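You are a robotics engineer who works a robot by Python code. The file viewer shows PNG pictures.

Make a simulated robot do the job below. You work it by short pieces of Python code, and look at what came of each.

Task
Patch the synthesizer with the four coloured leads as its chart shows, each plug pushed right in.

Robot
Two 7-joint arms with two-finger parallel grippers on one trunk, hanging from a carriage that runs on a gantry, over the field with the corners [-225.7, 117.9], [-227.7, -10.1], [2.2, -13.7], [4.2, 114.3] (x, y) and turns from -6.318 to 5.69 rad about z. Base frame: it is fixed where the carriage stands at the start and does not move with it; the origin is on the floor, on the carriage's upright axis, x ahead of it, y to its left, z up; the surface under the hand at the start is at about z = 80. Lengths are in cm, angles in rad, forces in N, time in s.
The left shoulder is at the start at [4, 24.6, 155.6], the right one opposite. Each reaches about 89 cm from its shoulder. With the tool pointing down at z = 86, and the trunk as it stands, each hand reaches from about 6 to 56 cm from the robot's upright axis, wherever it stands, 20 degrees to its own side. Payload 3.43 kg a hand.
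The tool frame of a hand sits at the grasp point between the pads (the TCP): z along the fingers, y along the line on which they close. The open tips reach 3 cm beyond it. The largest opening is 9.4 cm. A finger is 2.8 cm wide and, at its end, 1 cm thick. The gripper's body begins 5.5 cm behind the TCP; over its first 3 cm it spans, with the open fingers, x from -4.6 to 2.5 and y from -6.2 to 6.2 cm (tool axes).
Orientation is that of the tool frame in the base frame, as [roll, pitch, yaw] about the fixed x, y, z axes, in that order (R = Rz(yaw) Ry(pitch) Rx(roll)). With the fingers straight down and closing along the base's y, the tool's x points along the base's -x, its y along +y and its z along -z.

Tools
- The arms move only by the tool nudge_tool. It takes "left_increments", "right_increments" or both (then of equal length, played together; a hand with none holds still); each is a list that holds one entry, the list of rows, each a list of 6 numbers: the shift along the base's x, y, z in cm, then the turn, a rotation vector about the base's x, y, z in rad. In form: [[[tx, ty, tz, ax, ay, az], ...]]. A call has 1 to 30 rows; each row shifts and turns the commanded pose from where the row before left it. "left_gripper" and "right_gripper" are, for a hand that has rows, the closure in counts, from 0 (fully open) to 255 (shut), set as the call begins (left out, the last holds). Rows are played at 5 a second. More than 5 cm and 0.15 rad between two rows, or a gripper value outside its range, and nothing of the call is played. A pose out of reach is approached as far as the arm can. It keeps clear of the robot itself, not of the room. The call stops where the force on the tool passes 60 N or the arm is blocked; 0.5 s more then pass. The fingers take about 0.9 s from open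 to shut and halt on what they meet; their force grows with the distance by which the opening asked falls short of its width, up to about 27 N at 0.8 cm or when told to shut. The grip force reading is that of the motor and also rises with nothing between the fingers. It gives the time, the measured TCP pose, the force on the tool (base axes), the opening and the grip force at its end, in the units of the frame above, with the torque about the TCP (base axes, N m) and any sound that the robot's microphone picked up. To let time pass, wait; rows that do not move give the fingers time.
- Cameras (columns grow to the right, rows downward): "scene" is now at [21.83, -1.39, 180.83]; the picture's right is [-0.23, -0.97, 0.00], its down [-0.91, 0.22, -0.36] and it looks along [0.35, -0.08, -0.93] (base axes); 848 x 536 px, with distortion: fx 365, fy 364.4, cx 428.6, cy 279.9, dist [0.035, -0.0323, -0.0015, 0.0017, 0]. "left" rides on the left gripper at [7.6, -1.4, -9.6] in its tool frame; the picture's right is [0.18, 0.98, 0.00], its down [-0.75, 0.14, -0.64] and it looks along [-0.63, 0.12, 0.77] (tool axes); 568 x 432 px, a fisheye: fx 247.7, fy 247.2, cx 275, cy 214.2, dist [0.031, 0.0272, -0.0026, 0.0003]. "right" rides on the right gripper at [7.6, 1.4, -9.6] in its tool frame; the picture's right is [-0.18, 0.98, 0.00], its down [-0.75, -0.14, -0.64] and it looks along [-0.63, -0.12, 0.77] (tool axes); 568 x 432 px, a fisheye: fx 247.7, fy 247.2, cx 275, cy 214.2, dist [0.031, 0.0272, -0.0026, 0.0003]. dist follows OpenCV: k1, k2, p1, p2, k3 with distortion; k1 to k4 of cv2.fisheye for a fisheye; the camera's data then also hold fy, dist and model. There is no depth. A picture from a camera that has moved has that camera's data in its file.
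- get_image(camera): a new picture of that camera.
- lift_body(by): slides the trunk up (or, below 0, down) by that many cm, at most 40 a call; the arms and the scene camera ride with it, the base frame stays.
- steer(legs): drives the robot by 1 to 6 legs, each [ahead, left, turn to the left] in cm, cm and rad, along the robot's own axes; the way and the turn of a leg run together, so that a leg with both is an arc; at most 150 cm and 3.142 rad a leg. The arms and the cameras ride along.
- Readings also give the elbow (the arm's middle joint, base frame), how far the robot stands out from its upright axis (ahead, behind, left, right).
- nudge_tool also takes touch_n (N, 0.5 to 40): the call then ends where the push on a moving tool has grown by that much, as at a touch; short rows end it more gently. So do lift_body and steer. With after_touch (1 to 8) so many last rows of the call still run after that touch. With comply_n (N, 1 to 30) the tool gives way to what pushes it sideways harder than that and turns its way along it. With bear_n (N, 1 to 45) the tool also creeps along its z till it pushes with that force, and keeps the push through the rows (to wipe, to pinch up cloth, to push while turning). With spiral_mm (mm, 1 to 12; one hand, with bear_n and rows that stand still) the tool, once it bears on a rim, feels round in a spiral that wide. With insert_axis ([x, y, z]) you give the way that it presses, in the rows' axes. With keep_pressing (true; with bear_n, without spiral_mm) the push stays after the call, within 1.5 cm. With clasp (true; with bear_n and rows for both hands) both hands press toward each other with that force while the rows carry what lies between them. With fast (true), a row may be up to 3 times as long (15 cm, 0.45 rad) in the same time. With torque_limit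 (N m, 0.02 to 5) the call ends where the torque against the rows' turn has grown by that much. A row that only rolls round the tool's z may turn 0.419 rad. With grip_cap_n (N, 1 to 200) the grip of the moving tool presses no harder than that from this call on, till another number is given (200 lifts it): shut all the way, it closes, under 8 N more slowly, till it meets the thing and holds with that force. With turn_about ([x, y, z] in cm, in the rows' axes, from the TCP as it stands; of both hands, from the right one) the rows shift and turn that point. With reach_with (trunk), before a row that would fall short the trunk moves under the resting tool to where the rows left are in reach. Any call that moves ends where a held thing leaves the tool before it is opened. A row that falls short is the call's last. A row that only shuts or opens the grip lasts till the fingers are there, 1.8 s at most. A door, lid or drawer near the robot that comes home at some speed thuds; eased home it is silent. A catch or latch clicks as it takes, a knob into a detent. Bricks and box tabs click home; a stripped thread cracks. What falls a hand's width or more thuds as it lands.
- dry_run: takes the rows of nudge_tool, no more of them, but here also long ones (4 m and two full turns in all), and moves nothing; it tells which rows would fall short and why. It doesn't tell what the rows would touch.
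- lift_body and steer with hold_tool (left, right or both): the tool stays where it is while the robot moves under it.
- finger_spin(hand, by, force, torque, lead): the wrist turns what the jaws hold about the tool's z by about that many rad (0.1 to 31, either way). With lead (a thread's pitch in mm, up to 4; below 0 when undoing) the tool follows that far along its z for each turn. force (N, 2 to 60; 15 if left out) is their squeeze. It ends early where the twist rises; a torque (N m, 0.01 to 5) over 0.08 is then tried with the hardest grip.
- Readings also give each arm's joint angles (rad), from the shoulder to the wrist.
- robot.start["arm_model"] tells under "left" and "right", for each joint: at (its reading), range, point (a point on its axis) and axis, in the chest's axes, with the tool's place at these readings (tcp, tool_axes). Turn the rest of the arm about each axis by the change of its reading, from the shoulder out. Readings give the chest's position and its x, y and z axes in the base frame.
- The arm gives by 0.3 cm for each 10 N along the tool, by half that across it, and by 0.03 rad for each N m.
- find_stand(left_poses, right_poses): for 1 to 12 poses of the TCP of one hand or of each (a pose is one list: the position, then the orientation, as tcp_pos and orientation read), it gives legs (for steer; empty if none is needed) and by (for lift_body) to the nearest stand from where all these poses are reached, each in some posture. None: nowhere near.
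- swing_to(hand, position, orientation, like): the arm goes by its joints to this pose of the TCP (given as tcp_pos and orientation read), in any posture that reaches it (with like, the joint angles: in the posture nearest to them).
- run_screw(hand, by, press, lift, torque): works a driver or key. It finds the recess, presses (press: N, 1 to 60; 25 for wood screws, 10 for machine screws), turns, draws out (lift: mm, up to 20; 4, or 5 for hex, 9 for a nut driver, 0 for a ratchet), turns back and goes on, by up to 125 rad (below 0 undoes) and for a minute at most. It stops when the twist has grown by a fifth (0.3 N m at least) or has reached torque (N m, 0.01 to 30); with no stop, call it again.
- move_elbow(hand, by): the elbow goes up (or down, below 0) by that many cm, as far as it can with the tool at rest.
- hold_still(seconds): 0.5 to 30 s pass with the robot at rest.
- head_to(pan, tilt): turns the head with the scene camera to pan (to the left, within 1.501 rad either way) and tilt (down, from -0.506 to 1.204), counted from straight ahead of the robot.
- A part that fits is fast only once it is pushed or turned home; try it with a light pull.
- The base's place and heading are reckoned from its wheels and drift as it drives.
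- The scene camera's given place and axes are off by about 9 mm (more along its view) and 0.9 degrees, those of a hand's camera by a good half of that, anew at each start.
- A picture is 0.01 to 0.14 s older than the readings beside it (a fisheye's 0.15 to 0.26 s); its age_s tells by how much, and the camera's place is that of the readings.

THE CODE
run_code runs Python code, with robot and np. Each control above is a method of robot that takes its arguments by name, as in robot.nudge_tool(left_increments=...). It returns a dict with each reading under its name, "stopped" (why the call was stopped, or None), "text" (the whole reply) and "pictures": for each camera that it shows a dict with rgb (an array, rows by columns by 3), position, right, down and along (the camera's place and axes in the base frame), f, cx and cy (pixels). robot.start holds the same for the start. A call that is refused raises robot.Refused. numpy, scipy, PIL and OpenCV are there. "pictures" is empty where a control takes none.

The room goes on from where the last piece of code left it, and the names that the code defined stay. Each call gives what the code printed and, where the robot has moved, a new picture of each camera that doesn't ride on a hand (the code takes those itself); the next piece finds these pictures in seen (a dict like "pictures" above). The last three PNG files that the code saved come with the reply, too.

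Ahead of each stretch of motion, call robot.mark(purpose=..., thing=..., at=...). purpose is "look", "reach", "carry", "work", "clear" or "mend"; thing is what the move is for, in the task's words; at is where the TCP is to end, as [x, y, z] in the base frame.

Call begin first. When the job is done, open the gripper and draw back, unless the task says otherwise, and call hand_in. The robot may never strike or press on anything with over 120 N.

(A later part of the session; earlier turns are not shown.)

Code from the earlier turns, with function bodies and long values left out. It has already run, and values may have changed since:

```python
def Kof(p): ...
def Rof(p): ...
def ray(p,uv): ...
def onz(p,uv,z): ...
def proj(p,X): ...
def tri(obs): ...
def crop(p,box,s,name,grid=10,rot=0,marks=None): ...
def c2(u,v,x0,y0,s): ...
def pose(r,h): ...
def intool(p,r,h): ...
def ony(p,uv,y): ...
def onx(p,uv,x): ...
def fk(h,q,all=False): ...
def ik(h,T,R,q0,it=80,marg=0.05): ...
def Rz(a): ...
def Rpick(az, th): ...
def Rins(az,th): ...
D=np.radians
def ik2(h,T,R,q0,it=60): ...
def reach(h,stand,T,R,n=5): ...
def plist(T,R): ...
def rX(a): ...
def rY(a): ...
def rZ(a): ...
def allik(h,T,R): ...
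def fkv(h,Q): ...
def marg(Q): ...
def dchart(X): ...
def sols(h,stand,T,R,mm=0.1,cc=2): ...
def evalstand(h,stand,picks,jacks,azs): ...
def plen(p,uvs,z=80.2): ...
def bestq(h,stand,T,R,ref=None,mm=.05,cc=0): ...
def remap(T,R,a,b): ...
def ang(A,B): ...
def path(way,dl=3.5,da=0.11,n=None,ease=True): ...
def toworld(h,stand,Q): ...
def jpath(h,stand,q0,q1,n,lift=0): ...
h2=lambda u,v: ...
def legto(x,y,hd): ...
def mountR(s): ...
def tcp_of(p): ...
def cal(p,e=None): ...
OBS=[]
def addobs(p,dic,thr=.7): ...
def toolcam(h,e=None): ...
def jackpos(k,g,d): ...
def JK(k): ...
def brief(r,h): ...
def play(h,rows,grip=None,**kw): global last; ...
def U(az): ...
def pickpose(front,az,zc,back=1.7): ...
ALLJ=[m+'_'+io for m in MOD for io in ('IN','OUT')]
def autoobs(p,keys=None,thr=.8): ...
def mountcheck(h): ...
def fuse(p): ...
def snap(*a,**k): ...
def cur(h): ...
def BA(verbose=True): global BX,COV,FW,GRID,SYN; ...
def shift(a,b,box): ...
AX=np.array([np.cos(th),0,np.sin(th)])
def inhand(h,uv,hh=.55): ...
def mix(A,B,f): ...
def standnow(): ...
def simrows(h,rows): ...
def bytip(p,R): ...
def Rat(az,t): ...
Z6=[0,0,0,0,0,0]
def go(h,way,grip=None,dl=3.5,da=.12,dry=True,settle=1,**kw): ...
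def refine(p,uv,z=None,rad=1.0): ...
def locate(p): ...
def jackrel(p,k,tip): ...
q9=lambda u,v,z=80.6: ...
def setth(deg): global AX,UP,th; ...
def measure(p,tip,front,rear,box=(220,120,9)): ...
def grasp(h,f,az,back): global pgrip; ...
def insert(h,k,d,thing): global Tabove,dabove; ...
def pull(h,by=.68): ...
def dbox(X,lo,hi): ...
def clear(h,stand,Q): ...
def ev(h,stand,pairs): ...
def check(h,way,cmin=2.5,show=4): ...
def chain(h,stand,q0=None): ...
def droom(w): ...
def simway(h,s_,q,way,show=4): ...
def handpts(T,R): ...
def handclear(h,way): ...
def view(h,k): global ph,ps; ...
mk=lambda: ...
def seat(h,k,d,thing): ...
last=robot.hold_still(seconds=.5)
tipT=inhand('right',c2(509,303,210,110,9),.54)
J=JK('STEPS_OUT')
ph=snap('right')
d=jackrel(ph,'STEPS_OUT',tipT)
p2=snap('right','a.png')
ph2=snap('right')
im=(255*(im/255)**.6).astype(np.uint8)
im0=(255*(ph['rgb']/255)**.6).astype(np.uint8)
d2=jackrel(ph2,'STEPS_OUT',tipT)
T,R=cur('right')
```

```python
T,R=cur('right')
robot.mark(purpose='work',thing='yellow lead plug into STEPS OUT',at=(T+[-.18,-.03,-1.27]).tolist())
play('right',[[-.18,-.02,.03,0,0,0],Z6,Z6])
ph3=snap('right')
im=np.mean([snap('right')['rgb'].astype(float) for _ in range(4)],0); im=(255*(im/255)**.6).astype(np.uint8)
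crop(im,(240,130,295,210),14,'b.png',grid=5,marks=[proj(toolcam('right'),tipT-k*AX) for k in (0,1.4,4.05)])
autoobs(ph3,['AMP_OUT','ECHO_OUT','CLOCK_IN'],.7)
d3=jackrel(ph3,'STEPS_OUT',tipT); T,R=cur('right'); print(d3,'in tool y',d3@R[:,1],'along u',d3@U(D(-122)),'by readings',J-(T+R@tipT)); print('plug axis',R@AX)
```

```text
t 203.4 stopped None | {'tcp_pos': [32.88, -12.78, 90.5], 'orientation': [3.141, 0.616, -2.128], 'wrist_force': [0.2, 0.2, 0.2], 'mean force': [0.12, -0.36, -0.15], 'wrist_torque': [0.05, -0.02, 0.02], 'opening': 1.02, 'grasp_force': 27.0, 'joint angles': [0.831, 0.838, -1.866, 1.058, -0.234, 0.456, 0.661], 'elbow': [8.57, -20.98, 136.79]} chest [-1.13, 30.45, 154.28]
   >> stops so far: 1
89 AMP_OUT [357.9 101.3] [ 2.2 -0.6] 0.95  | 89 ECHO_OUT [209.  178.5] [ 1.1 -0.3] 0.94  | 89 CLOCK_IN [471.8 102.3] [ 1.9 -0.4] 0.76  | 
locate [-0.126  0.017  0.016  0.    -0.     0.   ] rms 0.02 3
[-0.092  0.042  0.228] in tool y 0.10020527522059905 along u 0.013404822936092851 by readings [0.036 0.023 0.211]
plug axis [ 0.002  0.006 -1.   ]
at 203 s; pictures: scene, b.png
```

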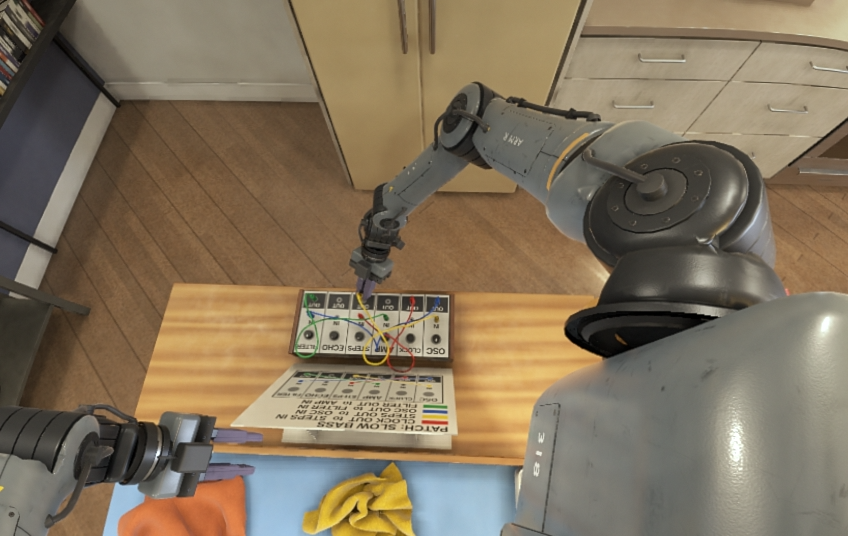

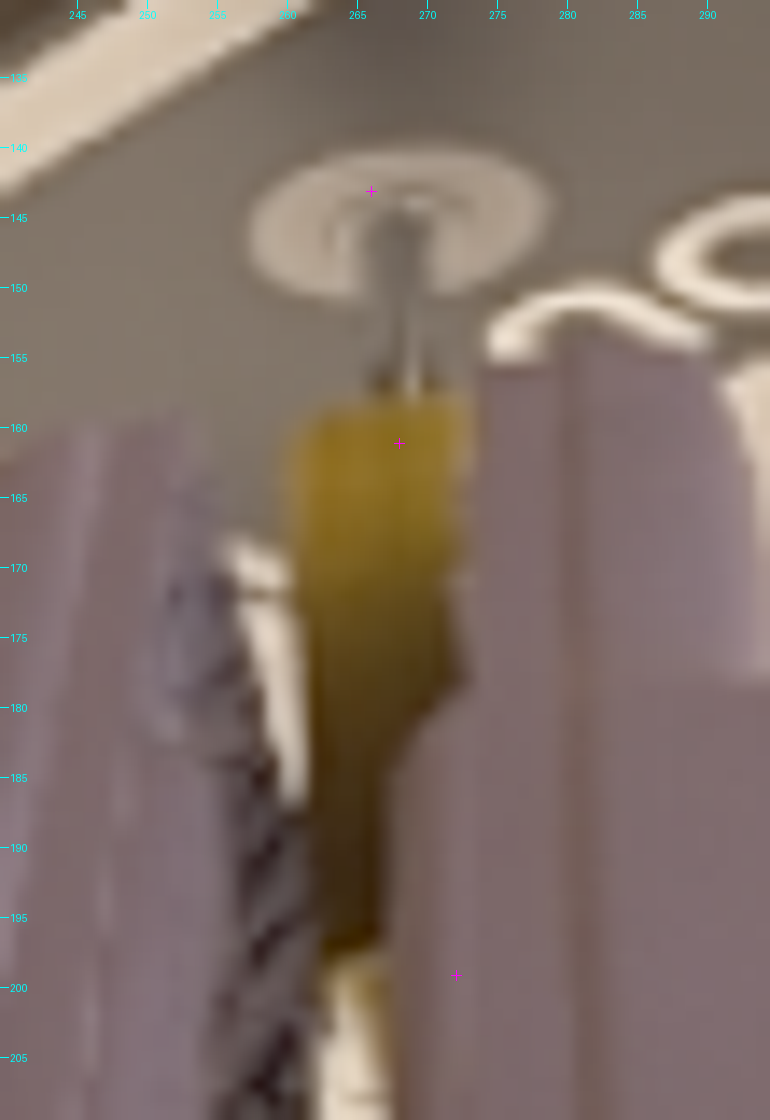

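```python
T1,R1=cur('right')
rows=[[-.01,.005,-.17,0,0,0]]*3+[[0,0,-.17,0,0,0]]*8+[Z6]*2
r=play('right',rows,touch_n=20); T,R=cur('right'); print('went',T-T1,'by readings',J-(T+R@tipT))
if 'snap' in r['text']: pull('right',.2 if r['stopped'] else .74)
p2=snap('right','a.png'); crop((255*(p2['rgb']/255)**.7).astype(np.uint8),(210,100,330,220),9,'b.png')
```

```text
t 206.2 stopped None | {'tcp_pos': [32.75, -12.66, 89.09], 'orientation': [3.133, 0.634, -2.127], 'wrist_force': [-3.1, 2.9, 14.9], 'mean force': [-3.41, 3.11, 17.62], 'wrist_torque': [0.42, -0.05, 0.08], 'opening': 1.03, 'grasp_force': 27.5, 'joint angles': [0.794, 0.792, -1.855, 0.969, -0.213, 0.511, 0.653], 'elbow': [8.84, -19.86, 135.75]} chest [-1.13, 30.43, 154.29]
   >> heard: snap
   >> stops so far: 1
went [-0.13   0.053 -1.373] by readings [ 0.151 -0.13   1.541]
t 207.3 stopped None | {'tcp_pos': [32.9, -12.83, 89.19], 'orientation': [-3.141, 0.614, -2.129], 'wrist_force': [3.3, 2.0, -6.2], 'mean force': [3.36, 1.81, -5.6], 'wrist_torque': [-0.05, -0.07, -0.01], 'opening': 1.02, 'grasp_force': 27.1, 'joint angles': [0.801, 0.803, -1.855, 0.995, -0.222, 0.476, 0.653], 'elbow': [8.69, -20.49, 135.62]} chest [-1.11, 30.49, 154.28]
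   >> stops so far: 1
moved [ 0.15  -0.004  0.076]
at 207 s; pictures: scene, a.png, b.png
```

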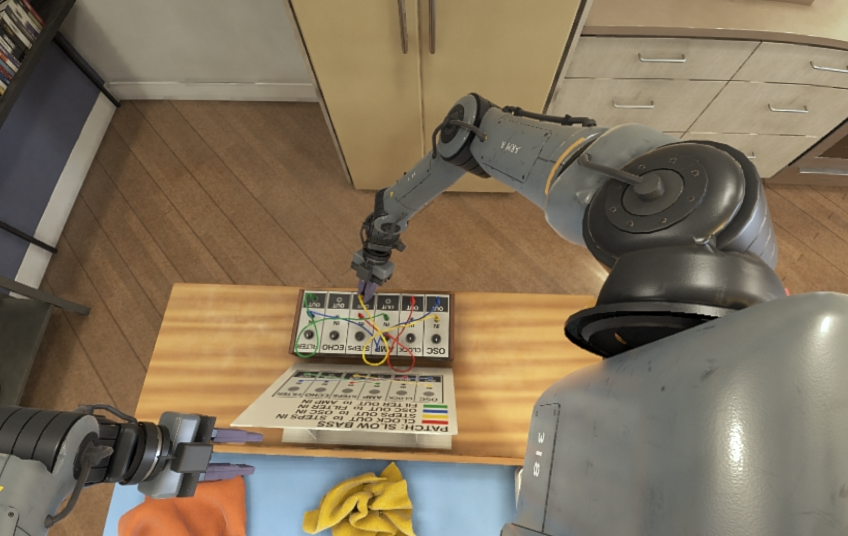

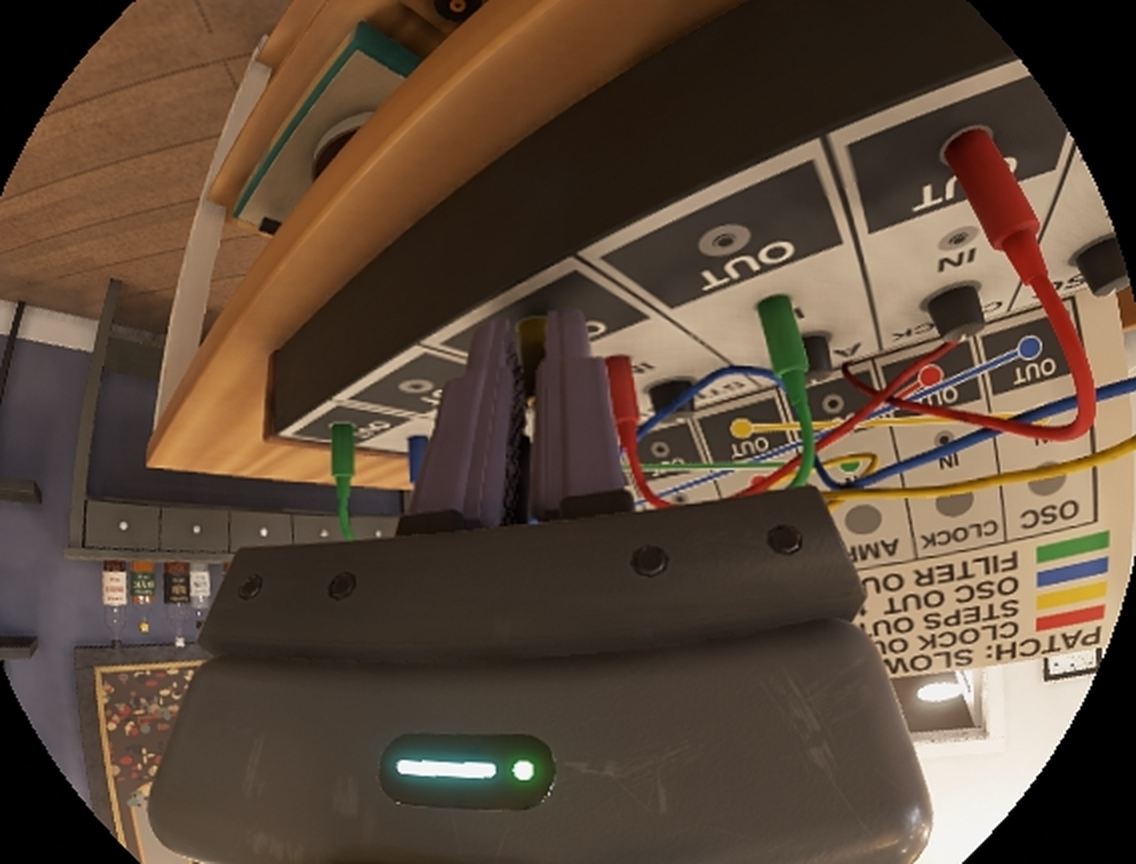

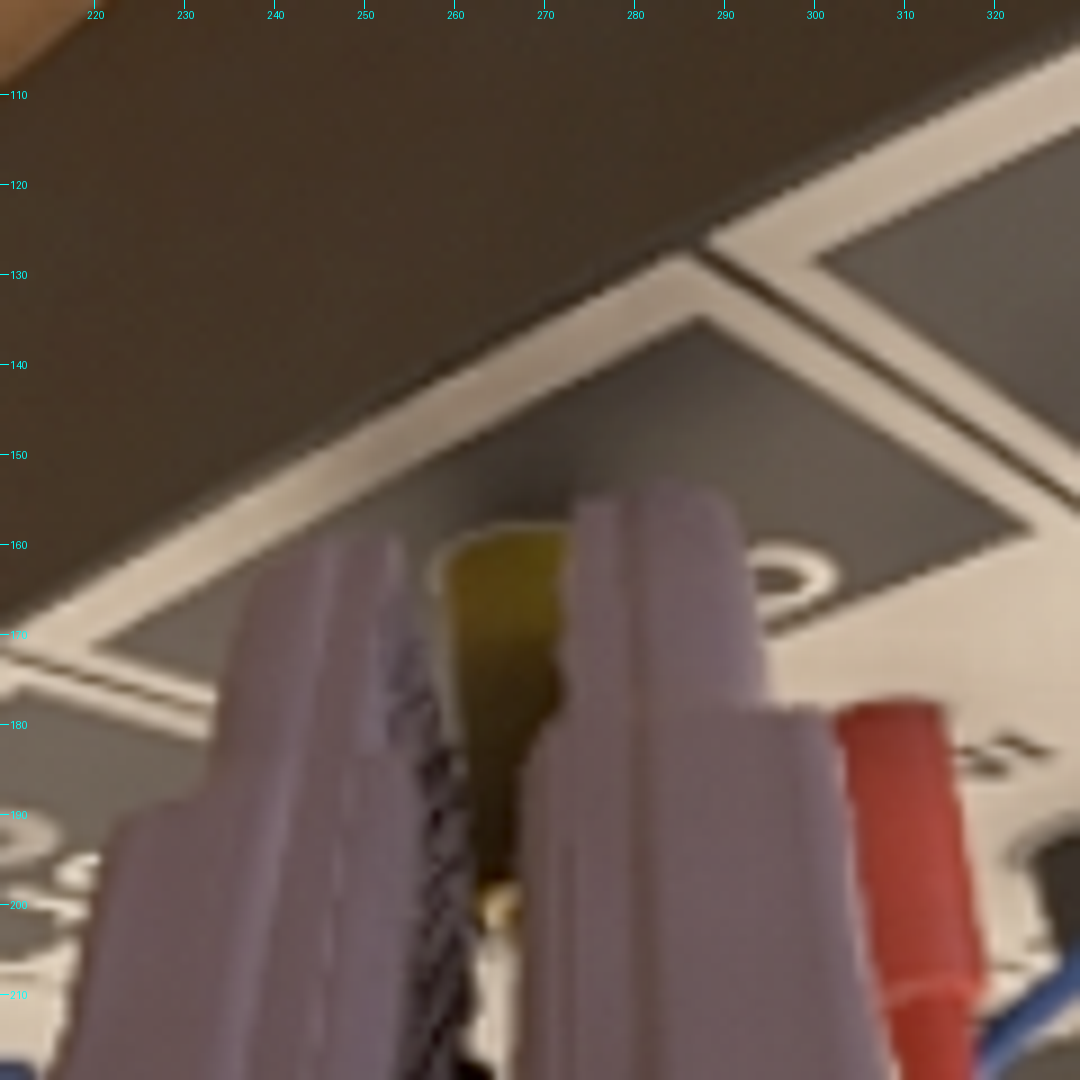

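```python
T0,R0=cur('right')
Tend=np.array([27.5,-25,103.])
robot.mark(purpose='clear',thing='yellow lead plug in STEPS OUT',at=Tend.tolist())
play('right',[[0,0,-.2,0,0,0],Z6,Z6],grip=165)
assert last['right_opening']>2.8
T0,R0=cur('right')
way=[(T0+[-1.9,-3.0,3.2],R0),(Tend,Rat(-110,-32))]
check('right',way)
go('right',way,settle=3)
pf=snap('right','a.png'); ps=snap('scene'); crop(ps,(280,275,470,455),6,'c.png',grid=0,rot=180)
uv=proj(cal(pf),[JK(k) for k in ALLJ]); print(uv.min(0),uv.max(0))
x0,y0=(uv.min(0)-[30,25]).astype(int); x1,y1=(uv.max(0)+[40,60]).astype(int)
crop(pf,(max(x0,0),max(y0,0),min(x1,568),y1),5,'b.png',grid=0,rot=180)
```

```text
t 208.1 stopped None | {'tcp_pos': [32.74, -12.92, 89.1], 'orientation': [-3.141, 0.614, -2.129], 'wrist_force': [0.2, 0.3, 0.0], 'mean force': [-0.05, 0.28, 0.46], 'wrist_torque': [-0.01, -0.02, -0.04], 'opening': 3.29, 'grasp_force': 0.1, 'joint angles': [0.799, 0.801, -1.855, 0.991, -0.222, 0.478, 0.653], 'elbow': [8.89, -20.1, 135.44]} chest [-1.13, 30.45, 154.29]
   >> stops so far: 1
7
[[  0.81   0.84  -1.86   1.03  -0.23   0.48   0.65   0.    18.33   8.03 -21.21 136.62]
 [  1.08   1.11  -1.99   1.23  -0.46   0.58   0.44   0.    21.12   4.4  -26.18 144.83]]
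[  1.2    1.15  -2.04   1.23  -0.58   0.63   0.33   0.    21.51   3.89 -26.87 147.02]
t 210.2 stopped None | {'tcp_pos': [27.55, -24.9, 102.91], 'orientation': [-3.139, 0.557, -1.915], 'wrist_force': [0.8, 0.2, -0.6], 'mean force': [-0.05, -0.08, 0.04], 'wrist_torque': [-0.01, 0.0, 0.0], 'opening': 3.29, 'grasp_force': 0.1, 'joint angles': [1.201, 1.147, -2.047, 1.23, -0.574, 0.632, 0.332], 'elbow': [3.93, -26.79, 147.02]} chest [-1.14, 30.45, 154.24]
   >> stops so far: 1
[197.588  78.375] [411.362 169.598]
at 210 s; pictures: scene, a.png, c.png, b.png
```

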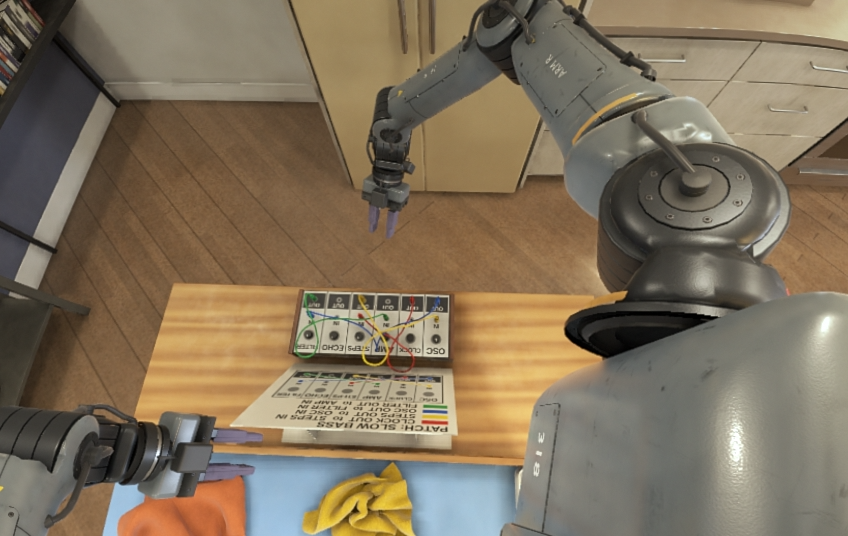

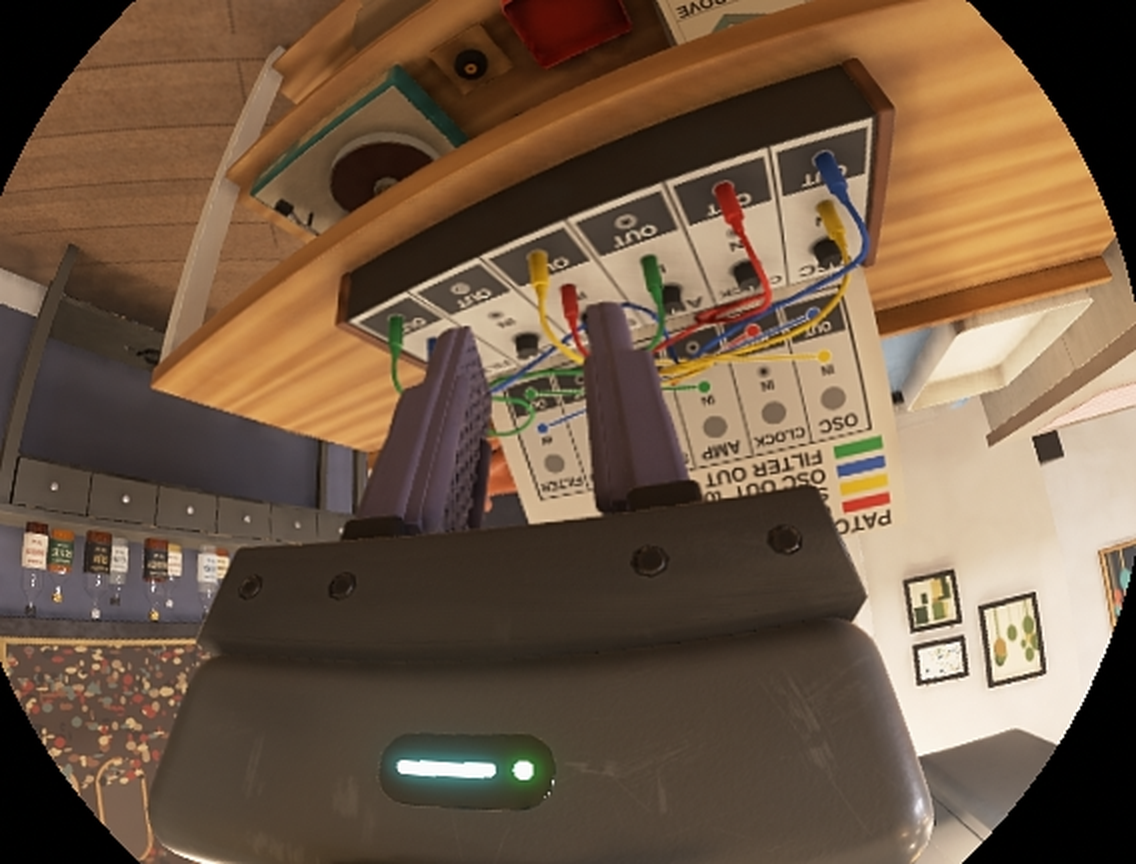

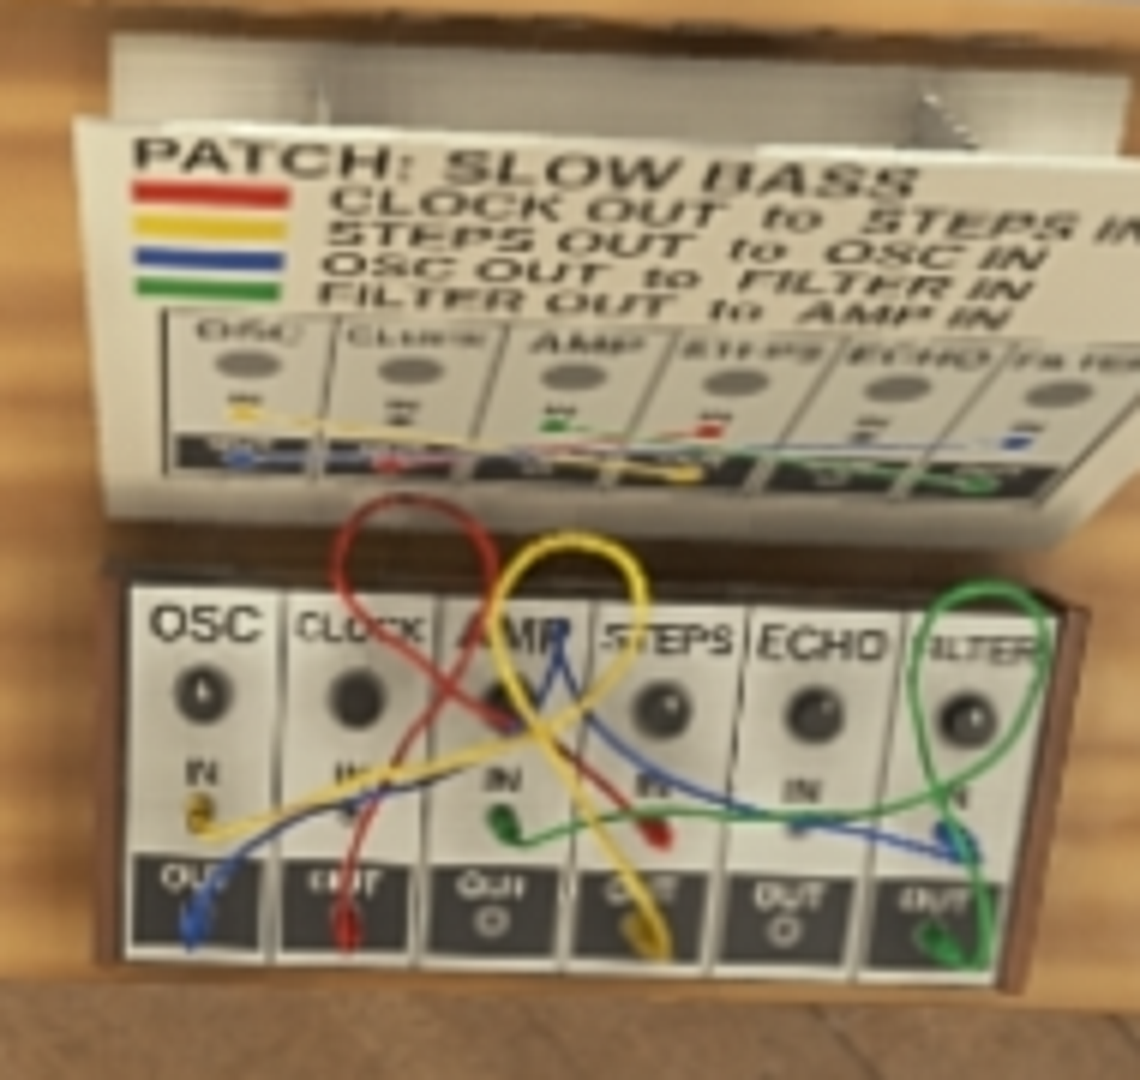

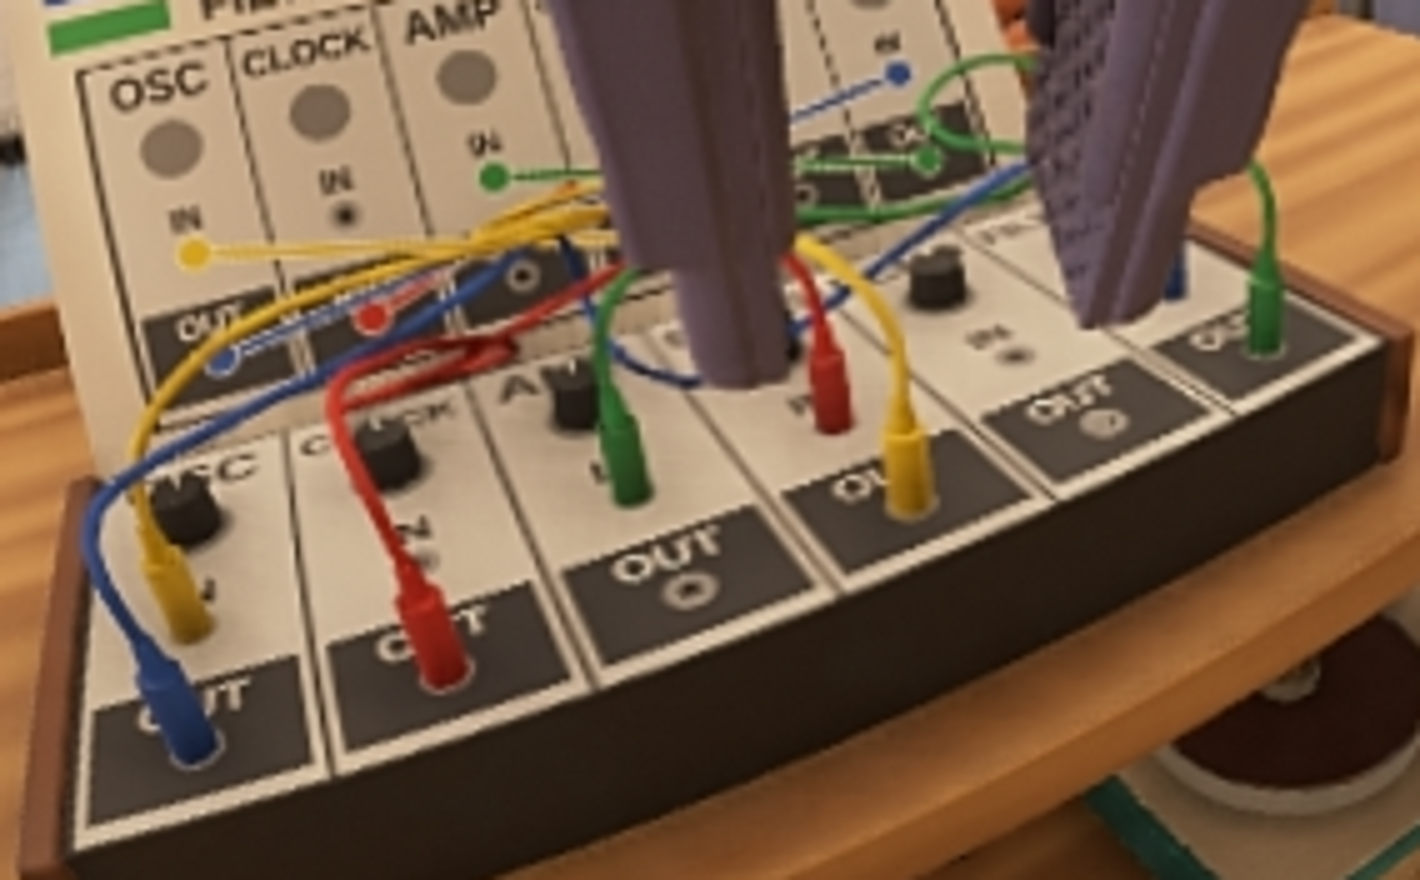

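Request:
hand_in()

```text
Handed in.
```

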